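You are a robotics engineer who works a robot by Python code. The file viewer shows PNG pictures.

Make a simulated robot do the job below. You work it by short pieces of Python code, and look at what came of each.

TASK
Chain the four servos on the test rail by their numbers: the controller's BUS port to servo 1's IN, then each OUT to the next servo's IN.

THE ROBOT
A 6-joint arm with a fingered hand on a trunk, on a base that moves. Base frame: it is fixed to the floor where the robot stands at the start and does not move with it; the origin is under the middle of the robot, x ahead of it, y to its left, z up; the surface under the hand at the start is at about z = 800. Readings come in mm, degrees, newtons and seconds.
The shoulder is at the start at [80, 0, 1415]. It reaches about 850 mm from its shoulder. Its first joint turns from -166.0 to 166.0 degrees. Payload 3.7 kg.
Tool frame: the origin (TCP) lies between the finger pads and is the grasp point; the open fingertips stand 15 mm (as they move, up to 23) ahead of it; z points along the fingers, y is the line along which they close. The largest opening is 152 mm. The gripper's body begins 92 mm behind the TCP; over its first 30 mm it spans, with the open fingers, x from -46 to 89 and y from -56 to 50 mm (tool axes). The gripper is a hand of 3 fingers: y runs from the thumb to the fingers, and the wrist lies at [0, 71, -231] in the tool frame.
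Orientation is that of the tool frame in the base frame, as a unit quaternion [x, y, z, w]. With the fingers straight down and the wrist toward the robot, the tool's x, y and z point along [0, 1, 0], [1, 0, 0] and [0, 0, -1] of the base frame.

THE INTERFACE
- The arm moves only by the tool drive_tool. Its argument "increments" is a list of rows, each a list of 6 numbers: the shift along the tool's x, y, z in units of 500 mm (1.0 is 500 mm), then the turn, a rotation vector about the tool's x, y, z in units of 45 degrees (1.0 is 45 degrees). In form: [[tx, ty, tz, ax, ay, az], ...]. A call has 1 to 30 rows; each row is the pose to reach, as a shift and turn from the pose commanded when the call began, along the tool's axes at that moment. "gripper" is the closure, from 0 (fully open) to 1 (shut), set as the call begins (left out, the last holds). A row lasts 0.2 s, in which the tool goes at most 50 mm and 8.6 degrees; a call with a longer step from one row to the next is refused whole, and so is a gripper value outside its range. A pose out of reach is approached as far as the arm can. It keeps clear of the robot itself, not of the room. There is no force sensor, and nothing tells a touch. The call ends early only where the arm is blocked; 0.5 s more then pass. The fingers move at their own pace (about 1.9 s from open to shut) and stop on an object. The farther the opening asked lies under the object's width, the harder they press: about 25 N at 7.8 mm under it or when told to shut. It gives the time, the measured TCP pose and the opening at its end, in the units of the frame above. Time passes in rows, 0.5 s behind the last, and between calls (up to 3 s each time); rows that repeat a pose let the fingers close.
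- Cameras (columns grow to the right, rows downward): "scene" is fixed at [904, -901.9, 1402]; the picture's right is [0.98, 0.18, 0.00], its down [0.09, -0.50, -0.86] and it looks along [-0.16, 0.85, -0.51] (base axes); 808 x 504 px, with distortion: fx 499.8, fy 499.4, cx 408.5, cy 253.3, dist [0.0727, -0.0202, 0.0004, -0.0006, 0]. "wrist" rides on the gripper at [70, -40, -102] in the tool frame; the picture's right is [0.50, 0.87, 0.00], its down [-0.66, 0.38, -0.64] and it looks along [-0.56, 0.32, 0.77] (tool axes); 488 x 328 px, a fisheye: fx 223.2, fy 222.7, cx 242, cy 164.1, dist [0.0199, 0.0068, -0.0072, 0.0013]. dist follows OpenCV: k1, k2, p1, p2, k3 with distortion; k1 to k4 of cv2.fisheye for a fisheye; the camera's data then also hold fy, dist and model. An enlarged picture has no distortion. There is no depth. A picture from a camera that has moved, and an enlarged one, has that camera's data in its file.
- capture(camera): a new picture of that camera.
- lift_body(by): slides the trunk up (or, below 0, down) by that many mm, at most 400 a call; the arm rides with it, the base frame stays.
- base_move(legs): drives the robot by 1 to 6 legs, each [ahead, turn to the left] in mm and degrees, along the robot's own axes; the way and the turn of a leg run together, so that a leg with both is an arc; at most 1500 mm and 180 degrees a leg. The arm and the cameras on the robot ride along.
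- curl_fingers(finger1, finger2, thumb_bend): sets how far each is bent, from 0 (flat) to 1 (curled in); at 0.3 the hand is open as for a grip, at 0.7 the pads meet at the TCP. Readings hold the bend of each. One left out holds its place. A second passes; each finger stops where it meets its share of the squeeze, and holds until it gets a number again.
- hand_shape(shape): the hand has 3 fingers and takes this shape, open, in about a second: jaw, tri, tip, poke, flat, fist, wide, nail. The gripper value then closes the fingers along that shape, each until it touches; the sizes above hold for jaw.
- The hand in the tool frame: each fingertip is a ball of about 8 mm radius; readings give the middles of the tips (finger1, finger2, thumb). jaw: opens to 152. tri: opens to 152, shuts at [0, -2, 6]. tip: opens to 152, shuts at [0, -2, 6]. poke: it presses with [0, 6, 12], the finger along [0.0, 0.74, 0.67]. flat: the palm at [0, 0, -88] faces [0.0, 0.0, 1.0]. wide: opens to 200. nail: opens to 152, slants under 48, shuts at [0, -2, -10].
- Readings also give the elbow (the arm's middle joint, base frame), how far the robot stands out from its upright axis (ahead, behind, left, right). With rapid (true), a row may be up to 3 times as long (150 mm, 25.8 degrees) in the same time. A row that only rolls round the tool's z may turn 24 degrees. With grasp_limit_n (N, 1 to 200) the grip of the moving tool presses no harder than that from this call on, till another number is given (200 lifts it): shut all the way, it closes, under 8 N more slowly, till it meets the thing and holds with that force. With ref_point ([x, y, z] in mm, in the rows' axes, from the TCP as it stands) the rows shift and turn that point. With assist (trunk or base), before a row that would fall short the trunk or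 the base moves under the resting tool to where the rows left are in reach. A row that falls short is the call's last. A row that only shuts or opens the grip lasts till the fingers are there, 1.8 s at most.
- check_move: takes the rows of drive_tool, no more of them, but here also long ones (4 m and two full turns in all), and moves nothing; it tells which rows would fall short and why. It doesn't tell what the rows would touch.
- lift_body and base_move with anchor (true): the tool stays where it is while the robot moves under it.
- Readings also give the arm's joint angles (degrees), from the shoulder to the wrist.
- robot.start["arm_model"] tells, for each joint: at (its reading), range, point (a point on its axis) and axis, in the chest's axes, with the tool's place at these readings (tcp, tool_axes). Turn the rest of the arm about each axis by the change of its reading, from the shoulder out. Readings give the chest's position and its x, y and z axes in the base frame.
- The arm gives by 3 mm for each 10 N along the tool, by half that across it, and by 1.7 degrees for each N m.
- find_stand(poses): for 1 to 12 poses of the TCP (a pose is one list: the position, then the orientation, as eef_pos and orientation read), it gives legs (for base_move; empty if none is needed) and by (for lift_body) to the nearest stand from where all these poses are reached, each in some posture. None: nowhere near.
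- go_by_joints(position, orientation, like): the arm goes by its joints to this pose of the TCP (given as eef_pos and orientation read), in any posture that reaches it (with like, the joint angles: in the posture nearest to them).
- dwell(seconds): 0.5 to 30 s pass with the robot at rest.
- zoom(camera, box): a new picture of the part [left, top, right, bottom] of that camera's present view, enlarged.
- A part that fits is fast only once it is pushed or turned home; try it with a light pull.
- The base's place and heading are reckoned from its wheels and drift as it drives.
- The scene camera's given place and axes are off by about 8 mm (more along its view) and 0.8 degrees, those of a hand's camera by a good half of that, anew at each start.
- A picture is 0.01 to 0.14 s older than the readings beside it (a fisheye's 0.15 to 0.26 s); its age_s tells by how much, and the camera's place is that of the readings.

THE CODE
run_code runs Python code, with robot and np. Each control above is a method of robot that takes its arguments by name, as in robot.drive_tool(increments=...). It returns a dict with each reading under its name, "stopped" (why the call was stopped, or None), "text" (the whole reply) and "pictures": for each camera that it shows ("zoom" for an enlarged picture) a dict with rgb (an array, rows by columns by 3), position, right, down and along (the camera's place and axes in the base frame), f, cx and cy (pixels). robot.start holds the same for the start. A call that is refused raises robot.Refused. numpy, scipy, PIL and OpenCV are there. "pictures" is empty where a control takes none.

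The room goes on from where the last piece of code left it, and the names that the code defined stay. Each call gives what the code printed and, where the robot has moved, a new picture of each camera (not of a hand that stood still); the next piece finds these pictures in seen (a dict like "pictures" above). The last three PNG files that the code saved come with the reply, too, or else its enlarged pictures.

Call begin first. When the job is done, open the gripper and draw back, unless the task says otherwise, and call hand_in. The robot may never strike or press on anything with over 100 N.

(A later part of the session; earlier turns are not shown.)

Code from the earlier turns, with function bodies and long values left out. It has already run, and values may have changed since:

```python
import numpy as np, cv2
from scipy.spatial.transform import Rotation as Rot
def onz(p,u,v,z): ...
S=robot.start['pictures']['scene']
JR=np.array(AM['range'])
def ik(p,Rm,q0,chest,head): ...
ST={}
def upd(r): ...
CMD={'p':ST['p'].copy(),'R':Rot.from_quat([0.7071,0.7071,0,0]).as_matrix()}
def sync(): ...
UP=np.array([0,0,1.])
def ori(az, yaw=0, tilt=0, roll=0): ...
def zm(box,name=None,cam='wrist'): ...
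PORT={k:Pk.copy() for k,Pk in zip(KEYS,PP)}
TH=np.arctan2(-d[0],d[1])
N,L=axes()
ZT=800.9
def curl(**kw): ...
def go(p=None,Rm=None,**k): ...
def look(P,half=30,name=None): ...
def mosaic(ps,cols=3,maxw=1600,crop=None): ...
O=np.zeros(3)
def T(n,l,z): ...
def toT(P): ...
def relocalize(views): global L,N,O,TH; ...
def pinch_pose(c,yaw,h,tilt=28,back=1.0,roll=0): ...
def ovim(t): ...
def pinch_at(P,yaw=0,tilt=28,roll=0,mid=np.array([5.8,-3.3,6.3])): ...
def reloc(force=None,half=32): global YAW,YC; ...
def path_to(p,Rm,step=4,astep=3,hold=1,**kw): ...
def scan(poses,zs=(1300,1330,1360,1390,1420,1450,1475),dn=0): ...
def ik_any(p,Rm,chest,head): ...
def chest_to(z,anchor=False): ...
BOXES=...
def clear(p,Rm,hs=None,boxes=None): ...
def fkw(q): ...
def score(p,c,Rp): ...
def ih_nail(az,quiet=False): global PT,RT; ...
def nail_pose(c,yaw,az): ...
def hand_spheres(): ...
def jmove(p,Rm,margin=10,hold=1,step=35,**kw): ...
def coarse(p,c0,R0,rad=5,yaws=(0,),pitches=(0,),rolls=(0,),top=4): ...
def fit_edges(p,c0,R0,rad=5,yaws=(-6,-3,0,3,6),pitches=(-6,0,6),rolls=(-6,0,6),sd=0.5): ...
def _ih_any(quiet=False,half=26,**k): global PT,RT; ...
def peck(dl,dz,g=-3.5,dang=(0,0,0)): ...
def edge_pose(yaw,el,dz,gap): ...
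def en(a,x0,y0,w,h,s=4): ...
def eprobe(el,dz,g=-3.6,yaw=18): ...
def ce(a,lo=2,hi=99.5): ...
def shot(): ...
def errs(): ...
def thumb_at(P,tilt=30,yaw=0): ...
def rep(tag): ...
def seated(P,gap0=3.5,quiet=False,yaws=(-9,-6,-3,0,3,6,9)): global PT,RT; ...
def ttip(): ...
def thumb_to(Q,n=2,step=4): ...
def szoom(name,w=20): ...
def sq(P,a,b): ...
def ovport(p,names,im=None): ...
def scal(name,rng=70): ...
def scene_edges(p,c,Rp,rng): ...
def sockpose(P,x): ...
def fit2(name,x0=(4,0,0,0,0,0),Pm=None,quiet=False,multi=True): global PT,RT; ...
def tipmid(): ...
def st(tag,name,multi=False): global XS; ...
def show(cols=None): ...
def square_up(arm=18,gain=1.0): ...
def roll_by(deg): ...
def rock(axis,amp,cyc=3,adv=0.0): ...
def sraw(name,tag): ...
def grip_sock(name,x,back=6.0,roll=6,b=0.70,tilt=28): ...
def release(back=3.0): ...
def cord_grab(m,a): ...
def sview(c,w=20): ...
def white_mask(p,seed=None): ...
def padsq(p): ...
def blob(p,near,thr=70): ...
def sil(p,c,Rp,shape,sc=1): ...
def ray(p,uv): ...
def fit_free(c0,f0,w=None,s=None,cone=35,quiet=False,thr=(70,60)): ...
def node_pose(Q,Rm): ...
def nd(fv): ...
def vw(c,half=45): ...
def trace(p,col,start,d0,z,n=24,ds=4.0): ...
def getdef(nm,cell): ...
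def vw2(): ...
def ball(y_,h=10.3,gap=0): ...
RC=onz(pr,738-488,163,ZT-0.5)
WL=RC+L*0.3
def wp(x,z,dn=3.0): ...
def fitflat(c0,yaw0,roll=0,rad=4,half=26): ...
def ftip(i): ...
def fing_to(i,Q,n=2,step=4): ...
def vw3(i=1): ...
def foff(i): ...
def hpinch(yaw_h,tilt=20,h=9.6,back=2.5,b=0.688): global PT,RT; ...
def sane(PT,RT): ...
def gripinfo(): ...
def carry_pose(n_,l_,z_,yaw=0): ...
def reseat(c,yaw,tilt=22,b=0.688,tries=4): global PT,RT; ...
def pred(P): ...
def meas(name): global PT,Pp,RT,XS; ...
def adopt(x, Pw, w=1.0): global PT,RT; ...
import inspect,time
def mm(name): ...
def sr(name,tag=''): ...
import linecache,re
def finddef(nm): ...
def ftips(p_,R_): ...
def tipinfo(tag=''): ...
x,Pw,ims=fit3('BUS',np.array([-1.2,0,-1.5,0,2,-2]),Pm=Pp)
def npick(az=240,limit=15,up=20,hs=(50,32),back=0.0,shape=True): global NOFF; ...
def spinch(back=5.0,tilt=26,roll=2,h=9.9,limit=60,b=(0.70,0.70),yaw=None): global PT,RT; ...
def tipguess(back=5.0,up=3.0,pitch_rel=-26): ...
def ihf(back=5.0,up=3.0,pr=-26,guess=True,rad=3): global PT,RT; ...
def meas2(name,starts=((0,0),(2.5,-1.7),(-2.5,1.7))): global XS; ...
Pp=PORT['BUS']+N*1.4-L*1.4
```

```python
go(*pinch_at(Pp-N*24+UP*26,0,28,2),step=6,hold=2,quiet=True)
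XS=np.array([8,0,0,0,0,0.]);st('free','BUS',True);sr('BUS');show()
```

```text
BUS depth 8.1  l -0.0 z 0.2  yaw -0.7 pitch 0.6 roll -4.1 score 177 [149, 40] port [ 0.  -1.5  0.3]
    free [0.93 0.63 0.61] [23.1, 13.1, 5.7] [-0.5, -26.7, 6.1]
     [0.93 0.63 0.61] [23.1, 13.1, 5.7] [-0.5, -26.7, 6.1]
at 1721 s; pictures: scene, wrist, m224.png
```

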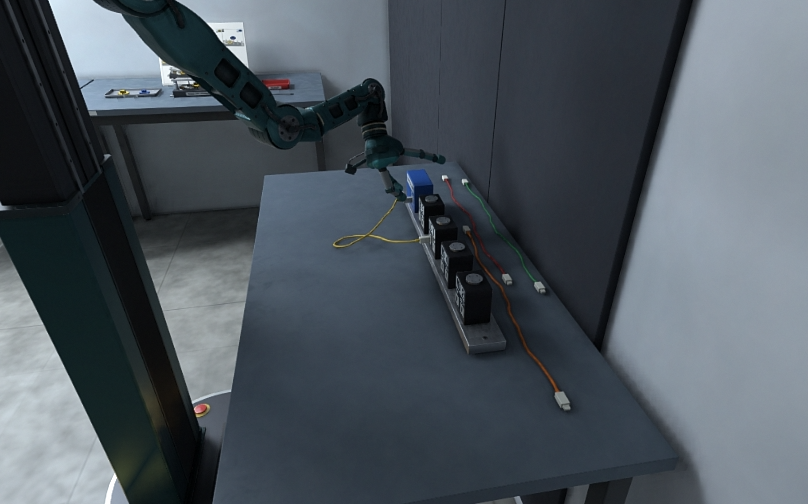

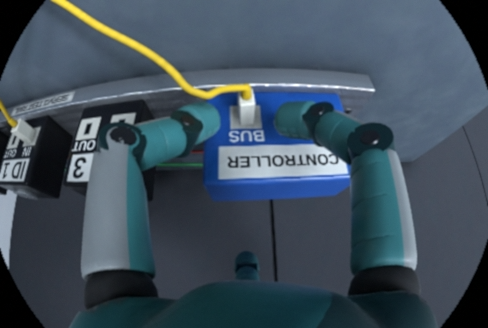

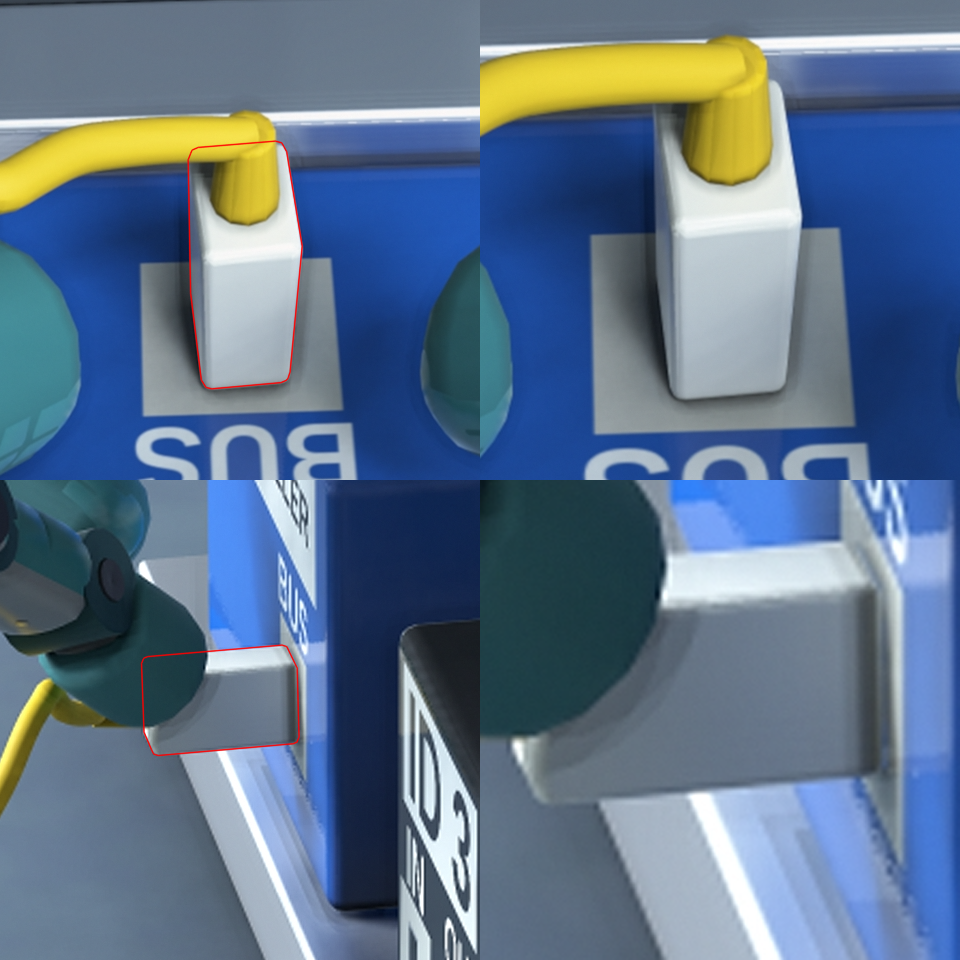

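```python
go(CMD['p']+UP*14,ori(150,4,30,4),step=6,quiet=True)
chest_to(1420,anchor=False)
go(CMD['p']-N*50,step=15,quiet=True)
print(ST['r']['trunk travel left (down, up)'],ST['r']['stands out'],ST['r']['robot x, y, heading'],toT(np.r_[ST['r']['robot x, y, heading'][:2],0]),np.degrees(TH))
PX={'oR':(563,401),'oL':(467,230),'gR':(540,287),'gL':(465,182),'rR':(507,279),'rL':(445,178)}
ims=[]
for k,(u,v) in PX.items():
    w=16;p=dict(zm([u-w,v-w*0.6,u+w,v+w*0.6],cam='scene'));kk=p['f']/500
    for key in('position','right','down','along'):p[key]=np.array(p[key],float)
    p['cx']+=6.5*kk;p['cy']+=-9*kk
    print(k,toT(onz(p,404,250,ZT+5)));ims.append(p['rgb'])
mosaic(ims,3,1600)
```

```text
tcp(T) [704.34 -12.94 952.3 ] err [0. 0. 0.] 0.00 deg q [ -36.7   29.6    0.    75.5  -31.2 -113.6  -28.4] open 31.8
chest [ 251.7 -166.8 1419.2]
Traceback (most recent call last):
  File "code341", line 3, in <module>
    go(CMD['p']-N*50,step=15,quiet=True)
    ~~^^^^^^^^^^^^^^^^^^^^^^^^^^^^^^^^^^
  File "code27", line 12, in go
    if w>1: raise RuntimeError('not reachable in sim %.1f %s'%(w,q))
            ^^^^^^^^^^^^^^^^^^^^^^^^^^^^^^^^^^^^^^^^^^^^^^^^^^^^^^^^
RuntimeError: not reachable in sim 15.6 [ -40.5    20.23    0.     88.41  -31.8  -115.    -27.24]
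at 1723 s; pictures: scene, wrist
```

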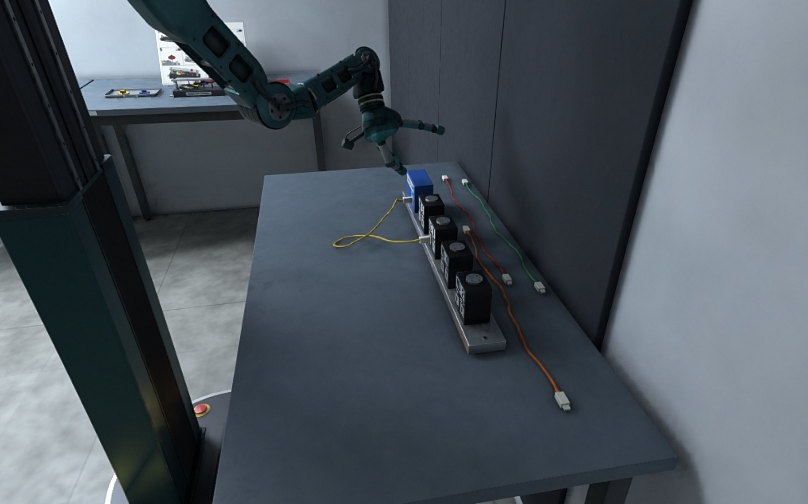

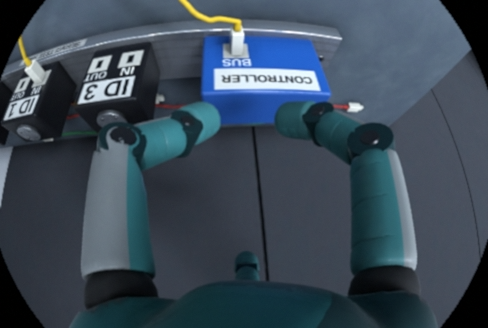

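```python
print(ST['r']['trunk travel left (down, up)'],ST['r']['stands out'],ST['r']['robot x, y, heading'],toT(np.r_[ST['r']['robot x, y, heading'][:2],0]),np.degrees(TH),ST['head'])
PX={'oR':(563,401),'oL':(467,230),'gR':(540,287),'gL':(465,182),'rR':(507,279),'rL':(445,178)}
def szm(u,v,w=16):
    p=dict(zm([u-w,v-w*0.6,u+w,v+w*0.6],cam='scene'));kk=p['f']/500
    for key in('position','right','down','along'):p[key]=np.array(p[key],float)
    p['cx']+=6.5*kk;p['cy']+=-9*kk;return p
ims=[]
for k,(u,v) in PX.items():
    p=szm(u,v);print(k,toT(onz(p,404,250,ZT+5)));ims.append(p['rgb'])
mosaic(ims,3,1600)
print(BOXES);print(finddef('base_to'));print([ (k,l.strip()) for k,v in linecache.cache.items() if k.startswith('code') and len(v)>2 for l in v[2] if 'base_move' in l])
```

```text
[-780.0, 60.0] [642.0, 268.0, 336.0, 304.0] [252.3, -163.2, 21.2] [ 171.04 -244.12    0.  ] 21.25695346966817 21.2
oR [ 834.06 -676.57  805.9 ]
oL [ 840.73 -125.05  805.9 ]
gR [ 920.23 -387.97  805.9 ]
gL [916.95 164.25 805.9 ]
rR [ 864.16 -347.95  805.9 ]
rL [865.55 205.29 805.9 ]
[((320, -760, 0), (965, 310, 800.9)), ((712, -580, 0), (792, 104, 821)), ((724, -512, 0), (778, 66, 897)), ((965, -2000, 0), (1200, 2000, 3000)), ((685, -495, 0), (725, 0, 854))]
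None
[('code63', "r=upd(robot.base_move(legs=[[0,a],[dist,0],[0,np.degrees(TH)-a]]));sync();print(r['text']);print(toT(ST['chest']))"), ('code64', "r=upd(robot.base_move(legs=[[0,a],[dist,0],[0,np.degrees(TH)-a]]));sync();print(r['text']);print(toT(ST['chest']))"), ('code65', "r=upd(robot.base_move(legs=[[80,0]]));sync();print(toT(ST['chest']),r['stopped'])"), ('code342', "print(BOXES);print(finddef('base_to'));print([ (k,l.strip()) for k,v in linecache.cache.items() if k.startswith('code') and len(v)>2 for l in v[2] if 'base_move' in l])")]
at 1723 s; pictures: m225.png
```

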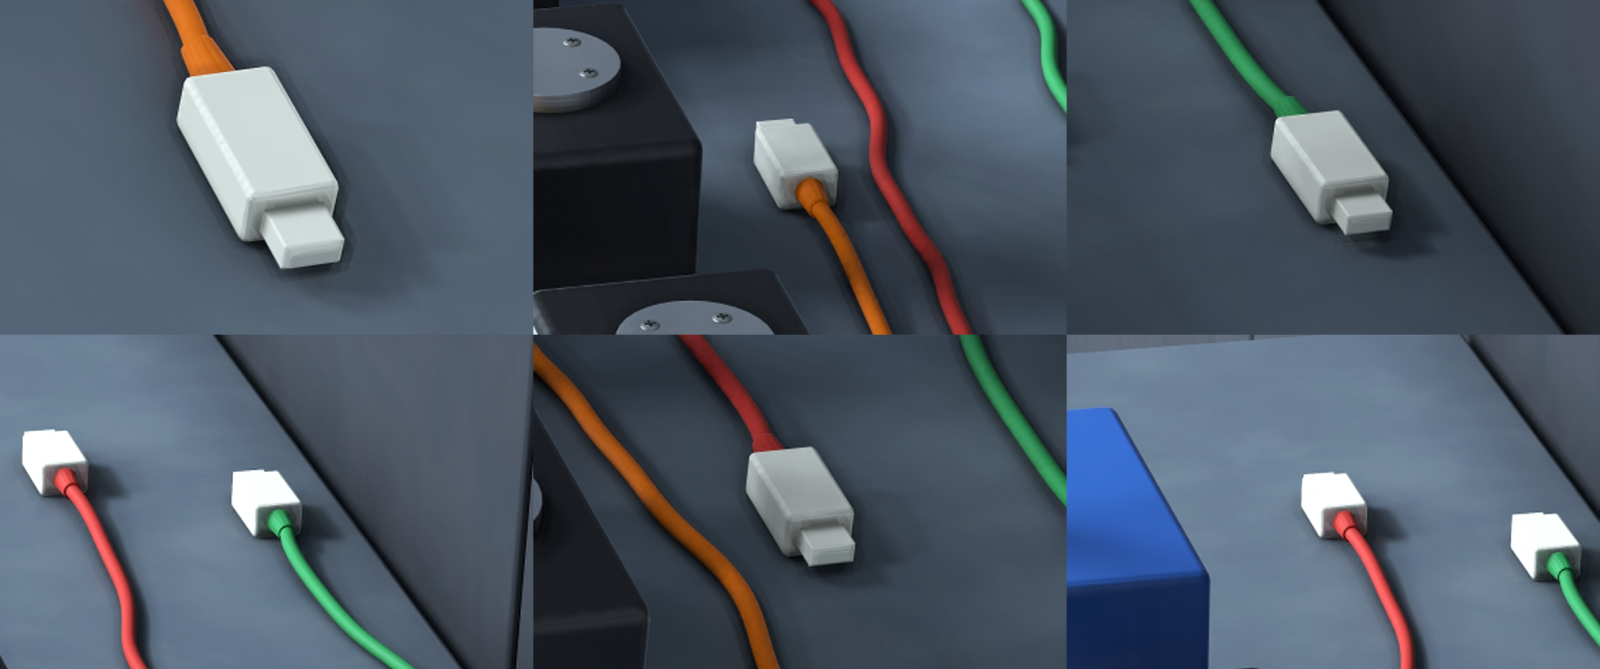

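```python
def scan2(poses,zs,dn=0,dl=0):
    for z in zs:
        ch=ST['chest']+N*dn+L*dl;ch[2]=z
        print(' ',z,[(lambda q: None if q is None else (int(q[1]),int(q[3]),int(q[5]),int(q[6])))(ik_any(*P_,ch,ST['head'])) for P_ in poses])
oR=T(834,-677,ZT);rR=T(864,-348,ZT);gR=T(920,-388,ZT)
print(JR)
for dn,dl in((0,0),(60,0),(60,-150)):
    print(dn,dl)
    for nm,P in(('oR',oR),('rR',rR),('gR',gR)):
        print(nm);scan2([(P,ori(az,-90,0)) for az in(0,60,120,180,240,300)],(1000,1100,1200),dn,dl)
```

```text
[[-164.  164.]
 [ -66.  124.]
 [   0.    0.]
 [   2.  147.]
 [-164.  164.]
 [-115.   55.]
 [-172.  172.]]
0 0
oR
  1000 [None, None, None, None, None, None]
  1100 [None, None, None, None, None, None]
  1200 [None, None, None, None, None, None]
rR
  1000 [(66, 62, -88, 171), (81, 27, -95, 112), None, None, None, (72, 47, -93, -133)]
  1100 [(56, 60, -77, 170), (74, 21, -85, 104), None, None, None, (63, 44, -84, -127)]
  1200 [(51, 49, -61, 168), None, None, None, None, (63, 23, -66, -115)]
gR
  1000 [None, None, None, None, None, None]
  1100 [None, None, None, None, None, None]
  1200 [None, None, None, None, None, None]
60 0
oR
  1000 [None, None, None, None, None, None]
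  1100 [None, None, None, None, None, None]
  1200 [None, None, None, None, None, None]
rR
  1000 [None, (64, 66, -113, 126), None, None, None, (61, 75, -107, -143)]
  1100 [(46, 83, -90, 171), (54, 64, -104, 118), None, None, None, (50, 74, -98, -136)]
  1200 [(38, 75, -74, 168), (49, 54, -92, 108), None, None, None, (43, 65, -84, -128)]
gR
  1000 [(67, 59, -88, 168), None, None, None, None, (72, 46, -92, -136)]
  1100 [(57, 58, -77, 166), None, None, None, None, (63, 44, -82, -131)]
  1200 [(53, 46, -60, 163), None, None, None, None, (63, 23, -64, -118)]
60 -150
oR
  1000 [(62, 70, -97, 157), (78, 34, -109, 101), None, None, (80, 28, -109, -96), (63, 69, -98, -154)]
  1100 [(52, 69, -86, 153), (70, 30, -101, 93), None, None, (73, 22, -100, -87), (53, 68, -87, -149)]
  1200 [(46, 59, -71, 148), None, None, None, None, (47, 58, -72, -143)]
rR
  1000 [None, (60, 75, -110, 140), None, None, None, (62, 71, -113, -132)]
  1100 [None, (50, 74, -100, 133), None, None, (82, 2, -110, -53), (52, 70, -104, -124)]
  1200 [None, (43, 65, -87, 124), None, None, None, (46, 60, -91, -114)]
gR
  1000 [None, (71, 48, -99, 127), None, None, None, (72, 47, -99, -126)]
  1100 [None, (62, 46, -90, 121), None, None, None, (63, 45, -90, -119)]
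  1200 [None, (61, 28, -74, 109), None, None, None, (62, 25, -74, -106)]
at 1723 s; pictures: none, as the robot has not moved
```

```python
def zr(P_,dn,dl,zs=range(1000,1481,40)):
    ok=[]
    for z in zs:
        ch=ST['chest']+N*dn+L*dl;ch[2]=z;q=ik_any(*P_,ch,ST['head'])
        if q is not None and q[3]>18 and q[5]>-113: ok.append(z)
    return (min(ok),max(ok)) if ok else None
tests={'piv':(wp(24,9.5,7)-ori(150,0,2)@np.array([-31,18,6.]),ori(150,0,2)),'Wp':pinch_pose(T(700,-570,0),0,10.6,back=8,tilt=10),'Hp':pinch_at(T(690,-575,ZT+10),20,26),
 '1OUT':pinch_at(PORT['1OUT']-N*25,0,26,0),'1OUTr':pinch_at(PORT['1OUT']-N*25,10,26,-16),'1OUTup':pinch_at(PORT['1OUT']-N*34+UP*26,0,28,0),'2IN':pinch_at(PORT['2IN']-N*25,0,26,0),'2INup':pinch_at(PORT['2IN']-N*34+UP*26,0,28,0),'2OUT':pinch_at(PORT['2OUT']-N*25,0,26,0),'3IN':pinch_at(PORT['3IN']-N*25,0,26,0),'4IN':pinch_at(PORT['4IN']-N*25,0,26,0),
 'oR':(oR,ori(300,-90,0)),'rR':(rR,ori(300,-90,0)),'gR':(gR,ori(300,-90,15))}
t0=time.time()
for dn,dl in((0,0),(0,-150),(30,-150),(60,-150)):
    print(dn,dl,{k:zr(v,dn,dl) for k,v in tests.items()})
print(time.time()-t0)
```

```text
0 0 {'piv': (1120, 1280), 'Wp': (1120, 1360), 'Hp': (1080, 1400), '1OUT': (1320, 1480), '1OUTr': (1280, 1480), '1OUTup': (1360, 1480), '2IN': (1240, 1480), '2INup': (1240, 1480), '2OUT': (1200, 1480), '3IN': (1360, 1480), '4IN': (1280, 1480), 'oR': None, 'rR': (1000, 1200), 'gR': None}
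0 -150 {'piv': (1280, 1400), 'Wp': (1280, 1440), 'Hp': (1160, 1480), '1OUT': (1360, 1480), '1OUTr': (1360, 1440), '1OUTup': (1400, 1480), '2IN': (1320, 1480), '2INup': (1320, 1480), '2OUT': (1280, 1480), '3IN': (1360, 1360), '4IN': (1360, 1480), 'oR': (1000, 1160), 'rR': (1000, 1160), 'gR': None}
30 -150 {'piv': (1280, 1440), 'Wp': (1280, 1480), 'Hp': (1160, 1480), '1OUT': (1400, 1480), '1OUTr': (1360, 1480), '1OUTup': (1400, 1480), '2IN': (1320, 1480), '2INup': (1320, 1480), '2OUT': (1320, 1480), '3IN': (1360, 1400), '4IN': (1360, 1480), 'oR': (1000, 1240), 'rR': (1000, 1240), 'gR': None}
60 -150 {'piv': (1320, 1440), 'Wp': (1280, 1480), 'Hp': (1200, 1480), '1OUT': (1400, 1480), '1OUTr': (1400, 1480), '1OUTup': (1440, 1480), '2IN': (1320, 1480), '2INup': (1360, 1480), '2OUT': (1320, 1480), '3IN': (1400, 1440), '4IN': (1400, 1480), 'oR': (1000, 1280), 'rR': (1040, 1320), 'gR': (1000, 1120)}
280.9666368961334
at 1723 s; pictures: none, as the robot has not moved
```

```python
curl(finger1=0.5,finger2=0.5,thumb_bend=0.5)
jmove(T(600,-250,960),ori(200,0,15));print(ST['r']['stands out'])
r=upd(robot.base_move(legs=[[0,-90],[150,0],[0,90]]));sync();print(r['text'][:200]);print(toT(np.r_[r['robot x, y, heading'][:2],0]),r['robot x, y, heading'])
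r=upd(robot.base_move(legs=[[56,0]]));sync();print(r['stopped'],toT(np.r_[r['robot x, y, heading'][:2],0]),r['robot x, y, heading'],toT(ST['p']))
```

```text
tips [[40.0, 22.6, 6.1], [-55.3, 31.9, 11.0], [0.5, -45.9, 5.9]] [0.5, 0.4, 0.5]
jmove rows 10 try 0 clear 35 q [ -13.   -1.    0.  120.  -43.  -96. -106.]
[481.0, 268.0, 304.0, 304.0]
time_s: 1735.8
eef_pos: [710.8, -148.2, 959.3]
orientation: [-0.352, 0.927, 0.001, 0.13]
opening: 64.7
shape: fingers
bend: [0.5, 0.5, 0.5]
fingertips: [[40.0, 22.6, 6.1], [-39.7, 23.4, 7.0], [0.5, -4
[ 175.46 -396.06    0.  ] [311.5, -303.2, 21.9]
None [ 232.53 -394.44    0.  ] [364.1, -281.0, 21.8] [ 663.21 -396.96  958.8 ]
at 1737 s; pictures: scene, wrist
```

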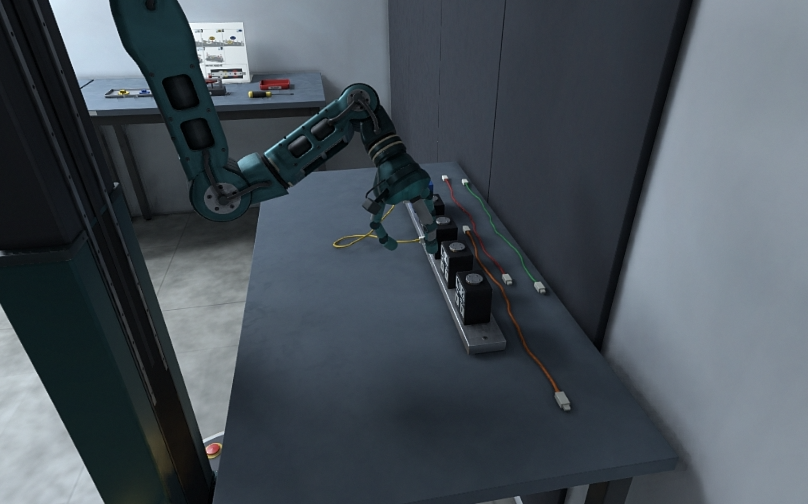

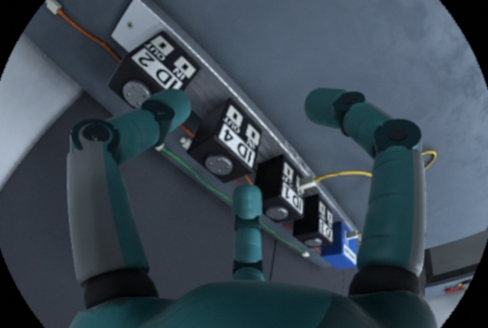

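```python
RCT=toT(RC);WLT=toT(WL);print(RCT,WLT)
V=[((630,-400,925),(150,0,30)),((630,-470,900),(150,-5,32)),((640,-330,900),(150,15,32))]
scan([(T(*a),ori(*b)) for a,b in V],(1420,1450,1475))
```

```text
[ 719.26 -557.5   800.4 ] [ 719.26 -557.2   800.9 ]
1420 [(120, -109, -50), (116, -97, -53), (114, -100, -48)]
1450 [(115, -104, -45), (110, -91, -49), (108, -95, -44)]
1475 [(109, -100, -42), (105, -87, -46), (102, -91, -41)]
at 1737 s; pictures: none, as the robot has not moved
```

```python
upd(robot.curl_fingers(finger1=0.3,finger2=0.0,thumb_bend=0.3))
chest_to(1440,anchor=True)
jmove(T(*V[0][0]),ori(*V[0][1]))
relocalize(V);relocalize(V[::-1])
RC=T(*RCT);WL=T(*WLT)
print(toT(np.r_[ST['r']['robot x, y, heading'][:2],0]),np.degrees(TH))
```

```text
tcp(T) [ 661.03 -397.61  960.7 ] err [-2.19 -0.65  1.9 ] 0.28 deg q [ -13.4   -1.8    0.   116.8  -43.1  -93.2 -102.6] open 131.3
chest [ 361.5 -284.8 1439.2]
jmove rows 8 try 0 clear 58 q [ -13.   -9.    0.  116.  -36. -106.  -48.]
['3IN', '1OUT', '4OUT', '4IN', '2OUT', '2IN']
['4OUT', '4IN', '2OUT', '2IN']
['3IN', '3OUT', '1OUT', '4IN', '4OUT']
shift [3.16 3.15 0.53 0.41] rms mm 1.0630607522207642
['3IN', '3OUT', '1OUT', '4IN', '4OUT']
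['4OUT', '4IN', '2OUT', '2IN']
['3IN', '1OUT', '4OUT', '4IN', '2OUT', '2IN']
shift [ 0.71  1.29 -0.29  0.77] rms mm 0.15445937819282995
[ 227.81 -396.77    0.  ] 21.502502624951177
at 1748 s; pictures: scene, wrist, 2907_zoom.png, 2908_zoom.png, 2909_zoom.png
```

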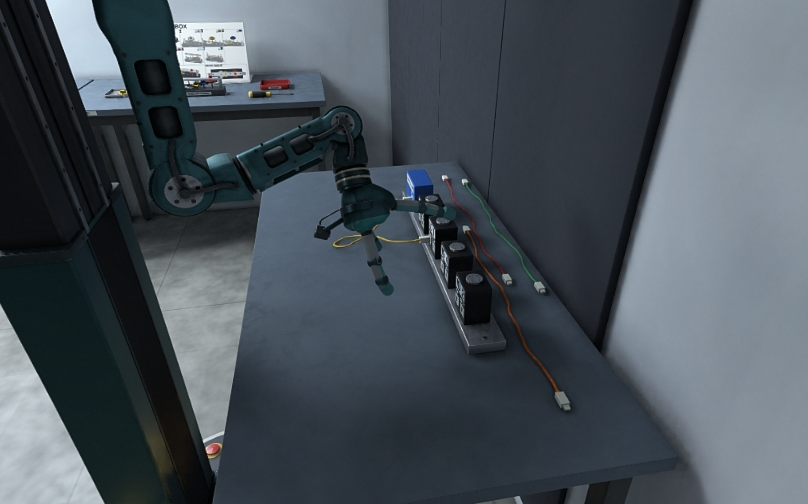

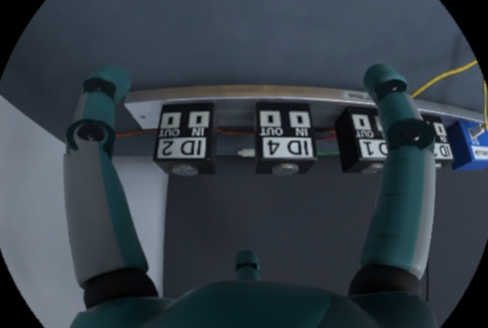

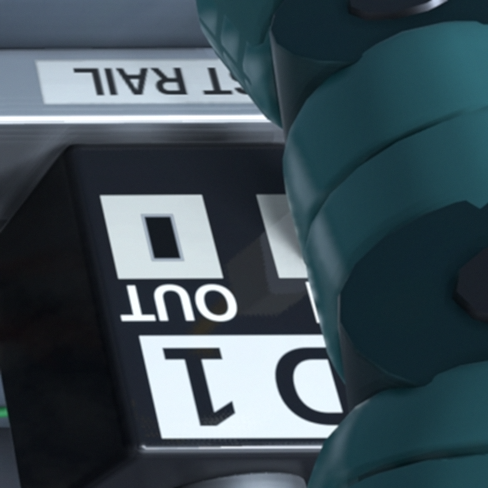

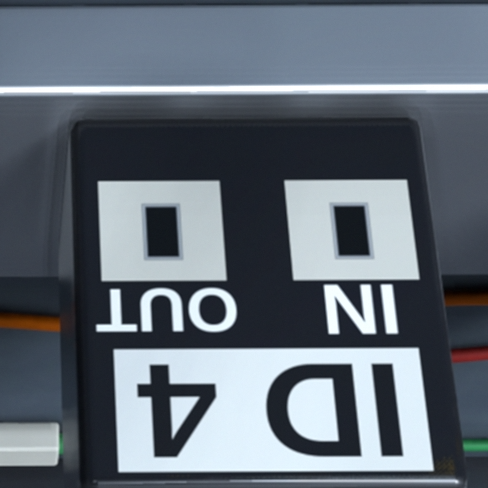

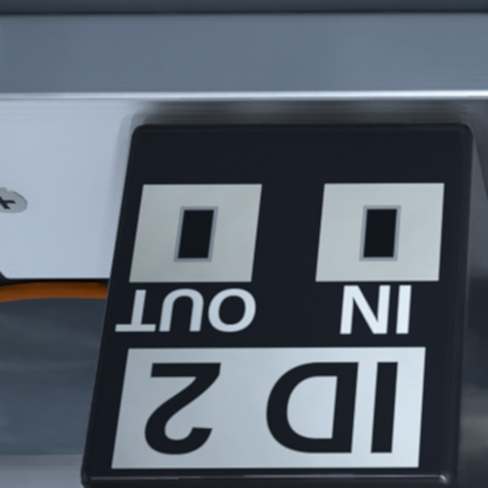

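```python
print(S.keys())
TH0=np.radians(21.25695346966817);N0=np.array([np.cos(TH0),np.sin(TH0),0]);L0=np.array([-N0[1],N0[0],0]);O0=np.array([252.3,-163.2,0])-N0*171.04+L0*244.12
print(O0,O)
S0=dict(S)
def fixscene(p):
    p=dict(p);Rz=Rot.from_rotvec([0,0,TH-TH0]).as_matrix()
    p['position']=O+Rz@(np.array(p['position'],float)-O0)
    for k in('right','down','along'):p[k]=Rz@np.array(p[k],float)
    return p
_zm=zm
def zm(box,cam='wrist',**k):
    p=_zm(box,cam=cam,**k);return fixscene(p) if cam=='scene' else p
S=fixscene(S0)
ims=[ovport(szoom(nm),[nm])[14:494,160:640] for nm in('1OUT','2IN','2OUT')];mosaic(ims,3,1600)
```

```text
dict_keys(['position', 'right', 'down', 'along', 'f', 'cx', 'cy', 'fy', 'dist', 'model', 'age_s', 'rgb'])
[4.39 2.3  0.  ] [6.51 4.56 0.  ]
at 1748 s; pictures: m226.png
```

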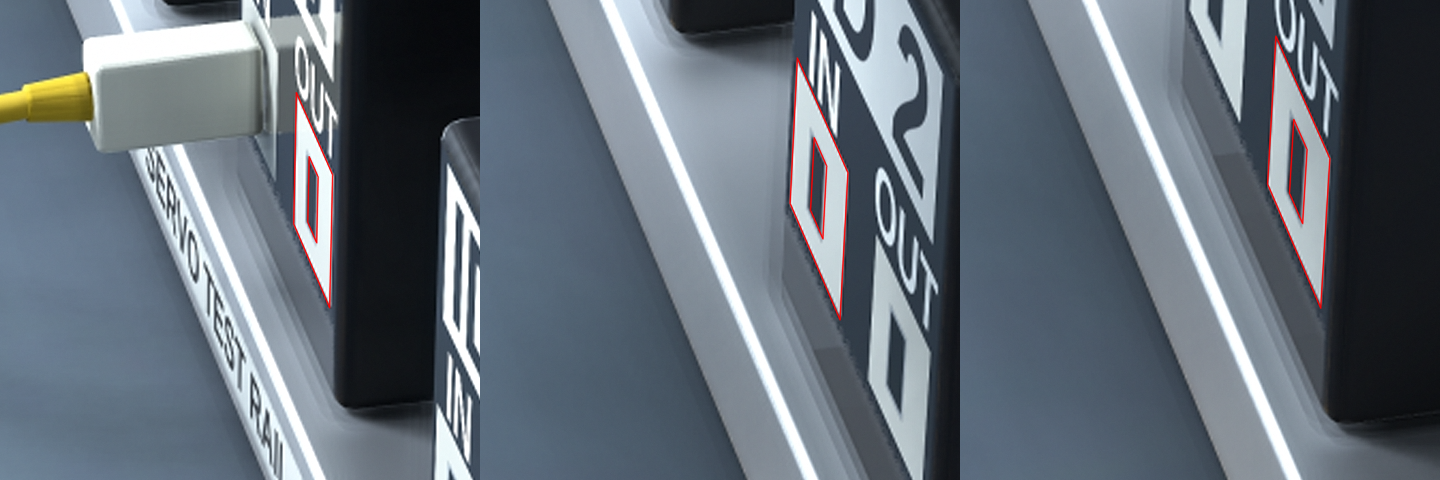

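```python
def rt(P,az,yaw,tau=0):
    d=P-ST['chest'];d[2]=0;d/=np.linalg.norm(d)
    return P,Rot.from_rotvec(-np.cross(UP,d)*np.radians(tau)).as_matrix()@ori(az,yaw,0)
def plan(seq,start=None):
    q,p0,R0,ch=(ST['q'],CMD['p'],CMD['R'],ST['chest'].copy()) if start is None else start;ok=True;hs=hand_spheres()
    for s in seq:
        w=0;cl=1e9
        if isinstance(s[0],str):
            z0=ch[2]
            for u in np.linspace(0,1,5)[1:]:
                ch=ch.copy();ch[2]=z0+(s[1]-z0)*u;q,e=ik(p0,R0,q,ch,ST['head']);w=max(w,e)
            print('chest',s[1],'err %.1f'%w,np.round(q).astype(int))
        else:
            rv=Rot.from_matrix(s[1]@R0.T).as_rotvec();n=int(max(2,np.linalg.norm(s[0]-p0)/40,np.degrees(np.linalg.norm(rv))/10))
            for u in np.linspace(0,1,n+1)[1:]:
                P_=(p0+(s[0]-p0)*u,Rot.from_rotvec(rv*u).as_matrix()@R0);q,e=ik(*P_,q,ch,ST['head']);w=max(w,e);cl=min(cl,clear(*P_,hs,BXA))
            p0,R0=s[:2];print(np.round(toT(p0)).astype(int),'err %.1f'%w,np.round(q).astype(int),'clear %.0f'%cl)
        ok&=w<1
    return ok,(q,p0,R0,ch)
def run(seq,step=30,astep=6):
    for s in seq:
        if isinstance(s[0],str): chest_to(s[1],anchor=True)
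        else: go(s[0],s[1],step=step,astep=astep,quiet=True)
BXA=[((718,-558,0),(785,104,820)),((724,-510,0),(778,-92,903)),((724,-40,0),(778,66,897)),((958,-2000,0),(1200,2000,3000))]
oR=T(834,-677,ZT)
seq1=[rt(T(650,-600,900),300,-100,15),('c',1300),rt(T(760,-670,880),300,-90,0),('c',1160),rt(oR+UP*50,300,-90,0)]
ok,s1=plan(seq1)
seq2=[rt(oR,300,-90),rt(T(800,-715,ZT+22),300,-105,0),rt(T(700,-730,ZT+28),300,-135,12),('c',1380),rt(T(610,-690,ZT+32),300,-165,22),('c',1470),rt(T(600,-560,ZT+35),300,-195,28),rt(T(610,-400,ZT+35),300,-222,28),rt(T(550,-230,ZT+35),300,-230,25),rt(T(440,-100,ZT+25),300,-225,15),rt(T(440,-100,ZT+0),300,-225,0)]
ok,s2=plan(seq2,s1)
```

```text
[ 650 -600  900] err 0.0 [  23   -1    0  102  -34  -60 -122] clear 7
chest 1300 err 0.0 [  23    6    0  125  -29  -87 -139]
[ 760 -670  880] err 0.0 [  27   33    0   81  -21  -80 -149] clear 12
chest 1160 err 0.0 [  27   45    0   92  -21 -101 -157]
[ 834 -677  851] err 0.0 [  24   53    0   66  -22  -86 -149] clear 56
[ 834 -677  801] err 0.0 [  24   50    0   62  -23  -79 -146] clear 56
[ 800 -715  823] err 0.0 [  28   51    0   65  -28  -87 -138] clear 61
[ 700 -730  829] err 0.0 [  32   35    0   97  -39 -102 -122] clear 88
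chest 1380 err 0.0 [ 32  26   0  63 -42 -69 -95]
[ 610 -690  833] err 0.0 [ 34   7   0  91 -40 -87 -73] clear 121
chest 1470 err 0.0 [ 34  10   0  68 -43 -71 -58]
[ 600 -560  836] err 0.0 [ 21  -3   0  87 -23 -90 -29] clear 82
[ 610 -400  836] err 0.0 [  4  -6   0  91   7 -97   7] clear 51
[ 550 -230  836] err 0.0 [-23  -8   0  92  28 -90  36] clear 64
[ 440 -100  826] err 0.0 [-54   0   0  82  37 -85  59] clear 131
[ 440 -100  801] err 0.0 [-54  12   0  60  37 -89  63] clear 196
at 1748 s; pictures: none, as the robot has not moved
```

```python
upd(robot.hand_shape(shape='nail'));go(CMD['p'],hold=7,gripper=0.72,grasp_limit_n=30,quiet=True)
ok,_=plan(seq1);assert ok
run(seq1)
YC=oR+UP*5;YAW=-90
t=reloc(half=45);mosaic([ovim(t)],1)
```

```text
[ 650 -600  900] err 0.0 [  23   -1    0  102  -34  -60 -122] clear 40
chest 1300 err 0.0 [  23    6    0  125  -29  -87 -139]
[ 760 -670  880] err 0.0 [  27   33    0   81  -21  -80 -149] clear 53
chest 1160 err 0.0 [  27   45    0   92  -21 -101 -157]
[ 834 -677  851] err 0.0 [  24   53    0   66  -22  -86 -149] clear 72
tcp(T) [ 647.06 -600.1   901.6 ] err [-2.94 -0.1   1.6 ] 0.18 deg q [  22.3    5.5    0.   125.8  -29.2  -86.9 -138.5] open 41.7
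chest [ 361.8 -285.7 1301.6]
tcp(T) [ 757.8  -669.31  881.5 ] err [-2.2   0.69  1.5 ] 0.47 deg q [  26.7   44.4    0.    93.3  -21.  -101.5 -157.6] open 41.7
chest [ 361.4 -286.2 1160.5]
plug [ 836.32 -684.67  805.11] [-91.77   1.33   2.61] 0.035 1.0
at 1763 s; pictures: scene, wrist, m227.png
```

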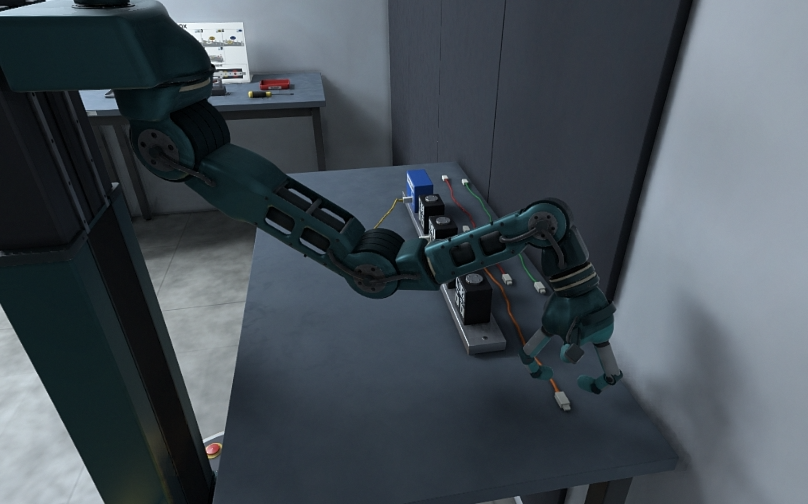

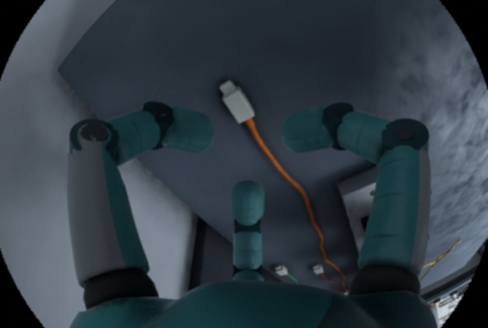

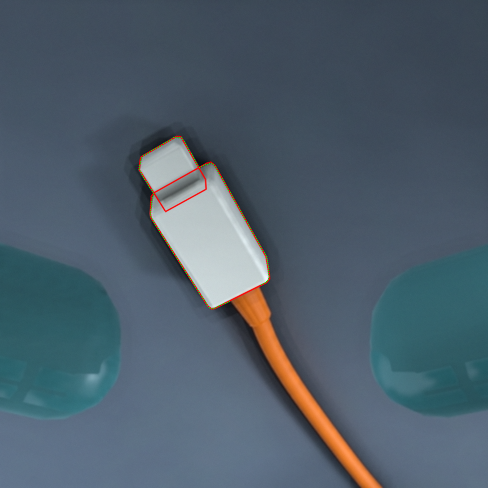

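```python
t=npick(300,limit=10,hs=(45,32),shape=False)
mosaic([ovim(t),look(CMD['p'],30),sview(CMD['p'],25)],3,1600)
```

```text
plug [ 833.63 -683.71  805.06] [-90.89  -0.14   0.16] 0.019 1.0
plug [ 832.87 -684.17  805.14] [-91.1   -0.16   0.35] 0.021 1.0
[[14.9, 8.1, -10.7], [-15.0, 9.3, -10.2], [0.3, -18.0, -10.8]] 19.8
at 1772 s; pictures: scene, wrist, m228.png
```

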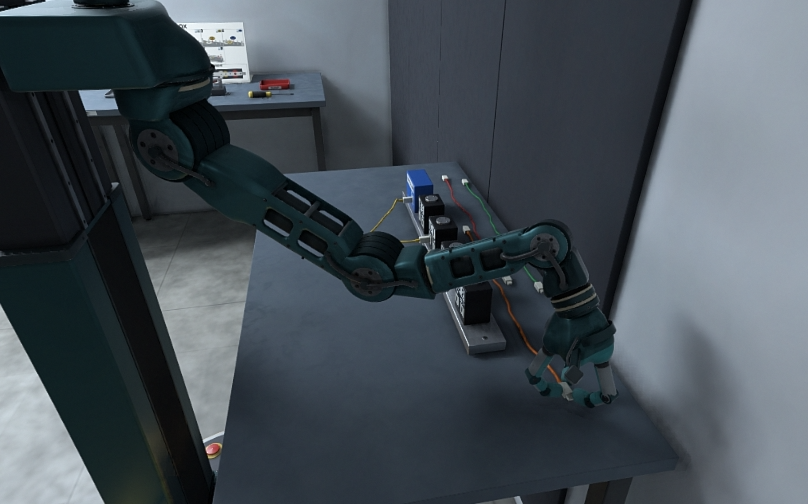

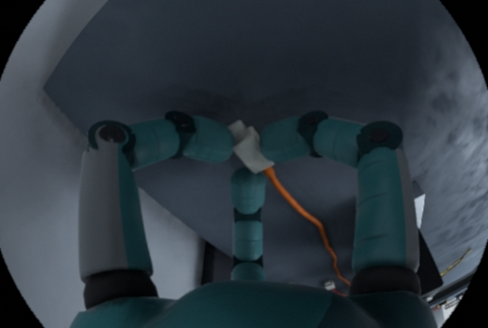

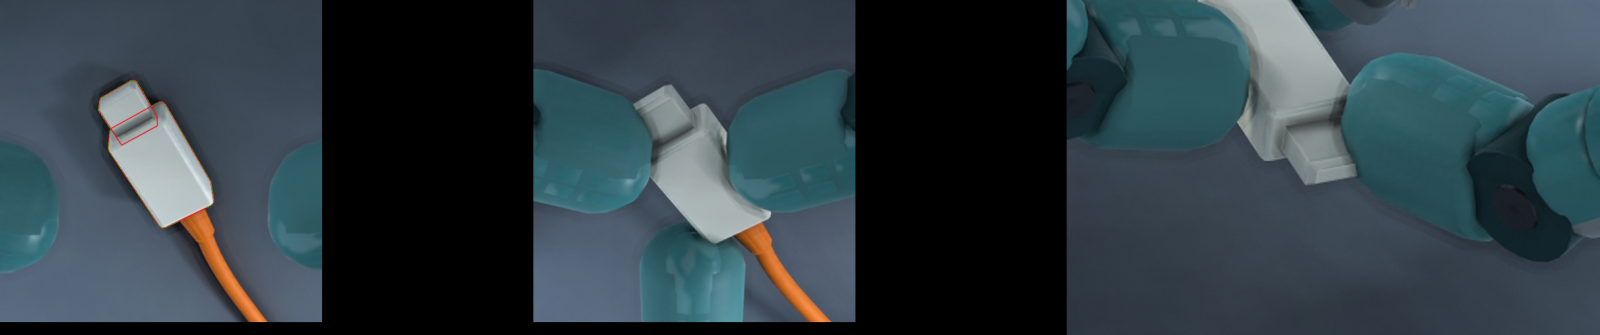

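```python
run(seq2[1:7],step=20,astep=5);print(ST['r']['fingertips'])
mosaic([look(CMD['p'],30)],1)
```

```text
tcp(T) [ 697.75 -729.8   829.6 ] err [-2.25  0.2   0.7 ] 0.30 deg q [ 32.4  25.4   0.   64.5 -41.3 -69.7 -95.3] open 20.0
chest [ 361.7 -285.4 1378.3]
tcp(T) [ 607.43 -688.96  834.3 ] err [-2.57  1.04  1.4 ] 0.19 deg q [ 33.6   9.5   0.   68.8 -42.9 -71.9 -58.9] open 20.0
chest [ 361.8 -285.7 1469.9]
[[14.9, 8.1, -10.7], [-14.4, 8.8, -11.2], [0.3, -18.0, -10.8]]
at 1786 s; pictures: scene, wrist, m229.png
```

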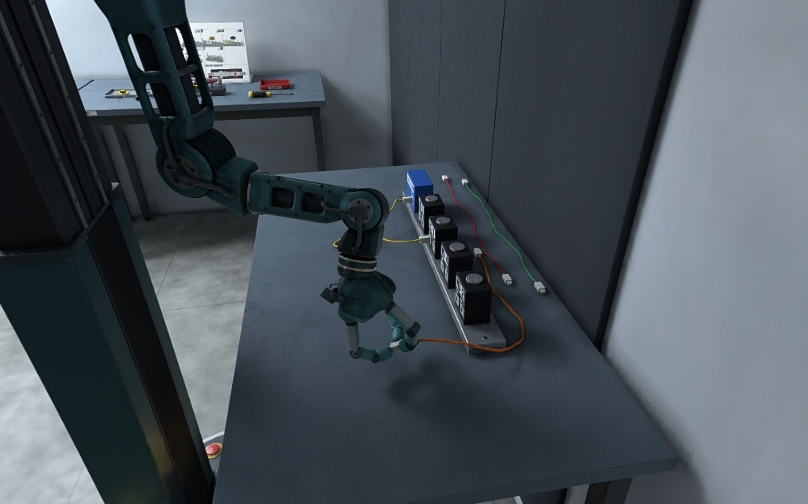

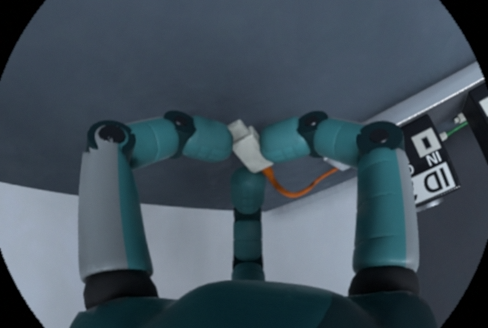

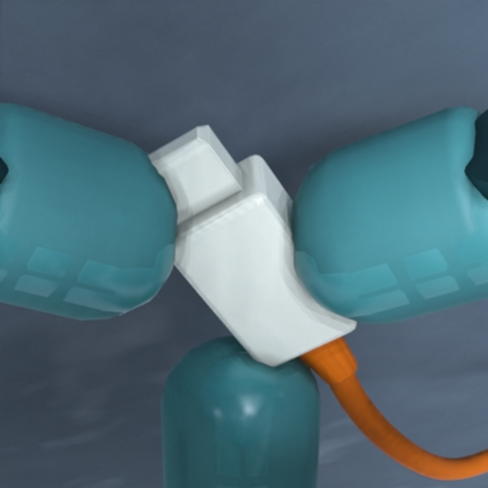

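```python
sq=[rt(T(580,-480,ZT+26),300,-208,22),rt(T(585,-380,ZT+26),300,-222,22)]
ok,_=plan(sq);assert ok
run(sq,step=20,astep=5);print(ST['r']['fingertips'])
mosaic([zm([440,270,560,370],cam='scene')],1)
```

```text
[ 580 -480  827] err 0.0 [  13   -5    0   89  -10 -101  -13] clear 105
[ 585 -380  827] err 0.0 [   0   -6    0   90    9 -102   10] clear 104
[[14.9, 8.1, -10.7], [-14.4, 8.8, -11.2], [0.3, -18.0, -10.8]]
at 1789 s; pictures: scene, wrist, m230.png
```

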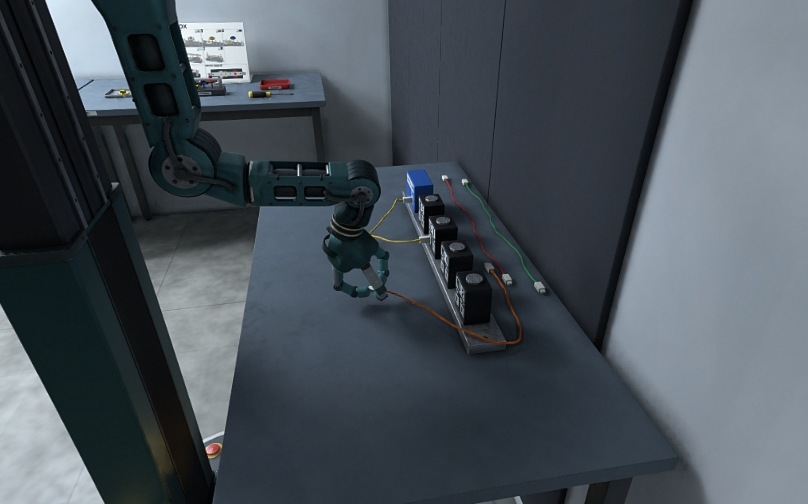

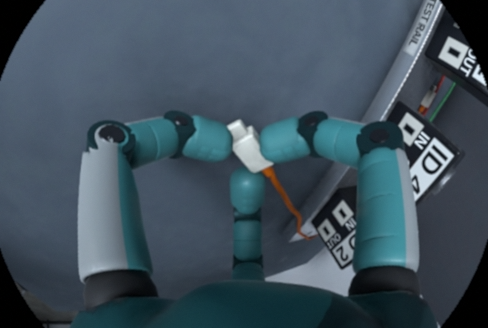

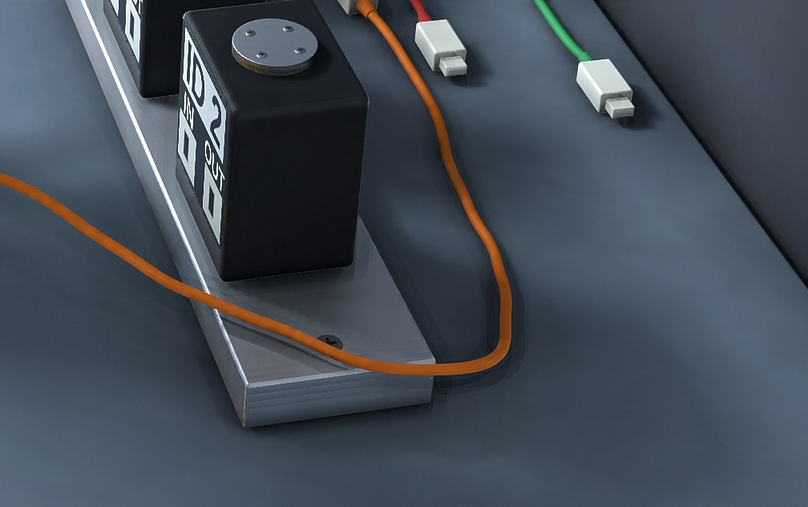

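```python
sq=[rt(T(500,-300,ZT+22),300,-215,20),rt(T(450,-200,ZT+22),300,-220,15)]
ok,_=plan(sq);assert ok
A=[]
for s in sq: run([s],step=15,astep=5);A.append(zm([440,270,560,370],cam='scene'))
print(ST['r']['fingertips']);mosaic(A,2,1600)
```

```text
[ 500 -300  823] err 0.0 [-19 -15   0  97  16 -99  21] clear 148
[ 450 -200  823] err 0.0 [-41 -11   0  93  30 -94  46] clear 212
[[14.9, 8.1, -10.7], [-14.4, 8.8, -11.2], [0.3, -18.0, -10.8]]
at 1793 s; pictures: scene, wrist, m231.png
```

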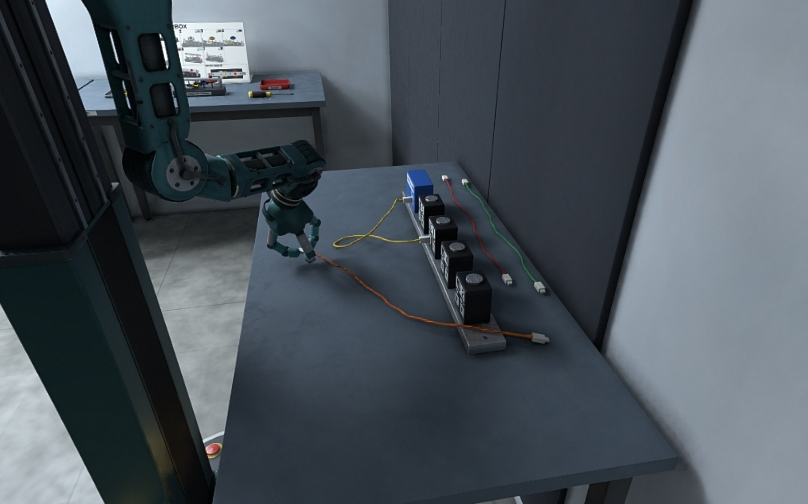

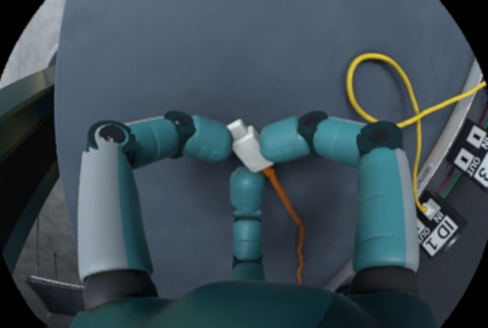

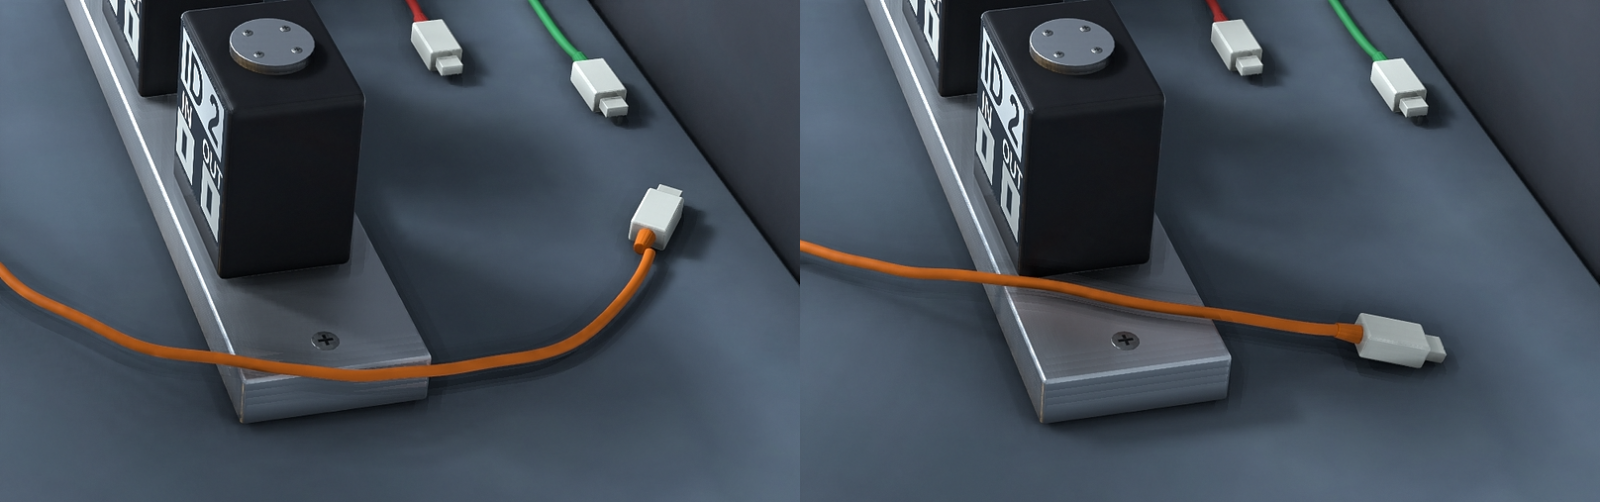

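```python
sq=[rt(T(455,-205,ZT+12),300,-220,0),rt(T(455,-205,ZT+0.3),300,-220,0)]
ok,_=plan(sq+[rt(T(455,-205,ZT+35),300,-220,0)]);assert ok
run(sq[:1],step=8);run(sq[1:],step=4)
go(CMD['p'],hold=6,gripper=0.72,grasp_limit_n=30,quiet=True)
go(CMD['p']+UP*35,step=10,hold=1,quiet=True)
YC=T(455,-205,ZT+5);YAW=140;t=reloc(half=36);OR_=(YC.copy(),YAW)
p=szm(540,339);F=onz(p,404,250,ZT+5);print(toT(F));mosaic([ovim(t),p],2,1600)
for az in(180,240,120):
    print(az);plan([rt(T(560,-330,900),az,110+az-300+0,20)][:0])
seq=[rt(T(520,-300,890),300,-205,20),rt(T(620,-500,910),300,-160,20),rt(T(700,-600,920),240,-55,10),('c',1330),rt(F+UP*110,240,-35,0),('c',1220),rt(F+UP*45,240,-20,0),rt(F-UP*6,240,-20,0)]
ok,_=plan(seq)
```

```text
[ 455 -205  813] err 0.0 [ -39    0    0   79   30 -105   51] clear 189
[ 455 -205  801] err 0.0 [ -39    1    0   75   30 -103   49] clear 182
[ 455 -205  836] err 0.0 [ -39   -1    0   85   31 -110   54] clear 192
plug [ 456.23 -202.86  805.7 ] [141.63   0.33   0.17] 0.024 1.0
[ 856.52 -537.84  805.9 ]
180
240
120
[ 520 -300  890] err 3.1 [ -21  -13    0  111   10 -115   17] clear 168
[ 620 -500  910] err 14.5 [   6   -2    0  102  -36 -103  -56] clear 58
[ 700 -600  920] err 0.0 [  18   12    0   85  -39  -73 -106] clear 38
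chest 1330 err 0.0 [  18   18    0  108  -37  -96 -124]
[ 857 -538  916] err 0.0 [   8   45    0   60  -33  -82 -125] clear 31
chest 1220 err 0.0 [   8   51    0   71  -33  -97 -135]
[ 857 -538  851] err 0.0 [  10   44    0   71  -25  -84 -144] clear 26
[ 857 -538  800] err 0.0 [  10   42    0   65  -26  -76 -140] clear 7
at 1799 s; pictures: scene, wrist, m232.png
```

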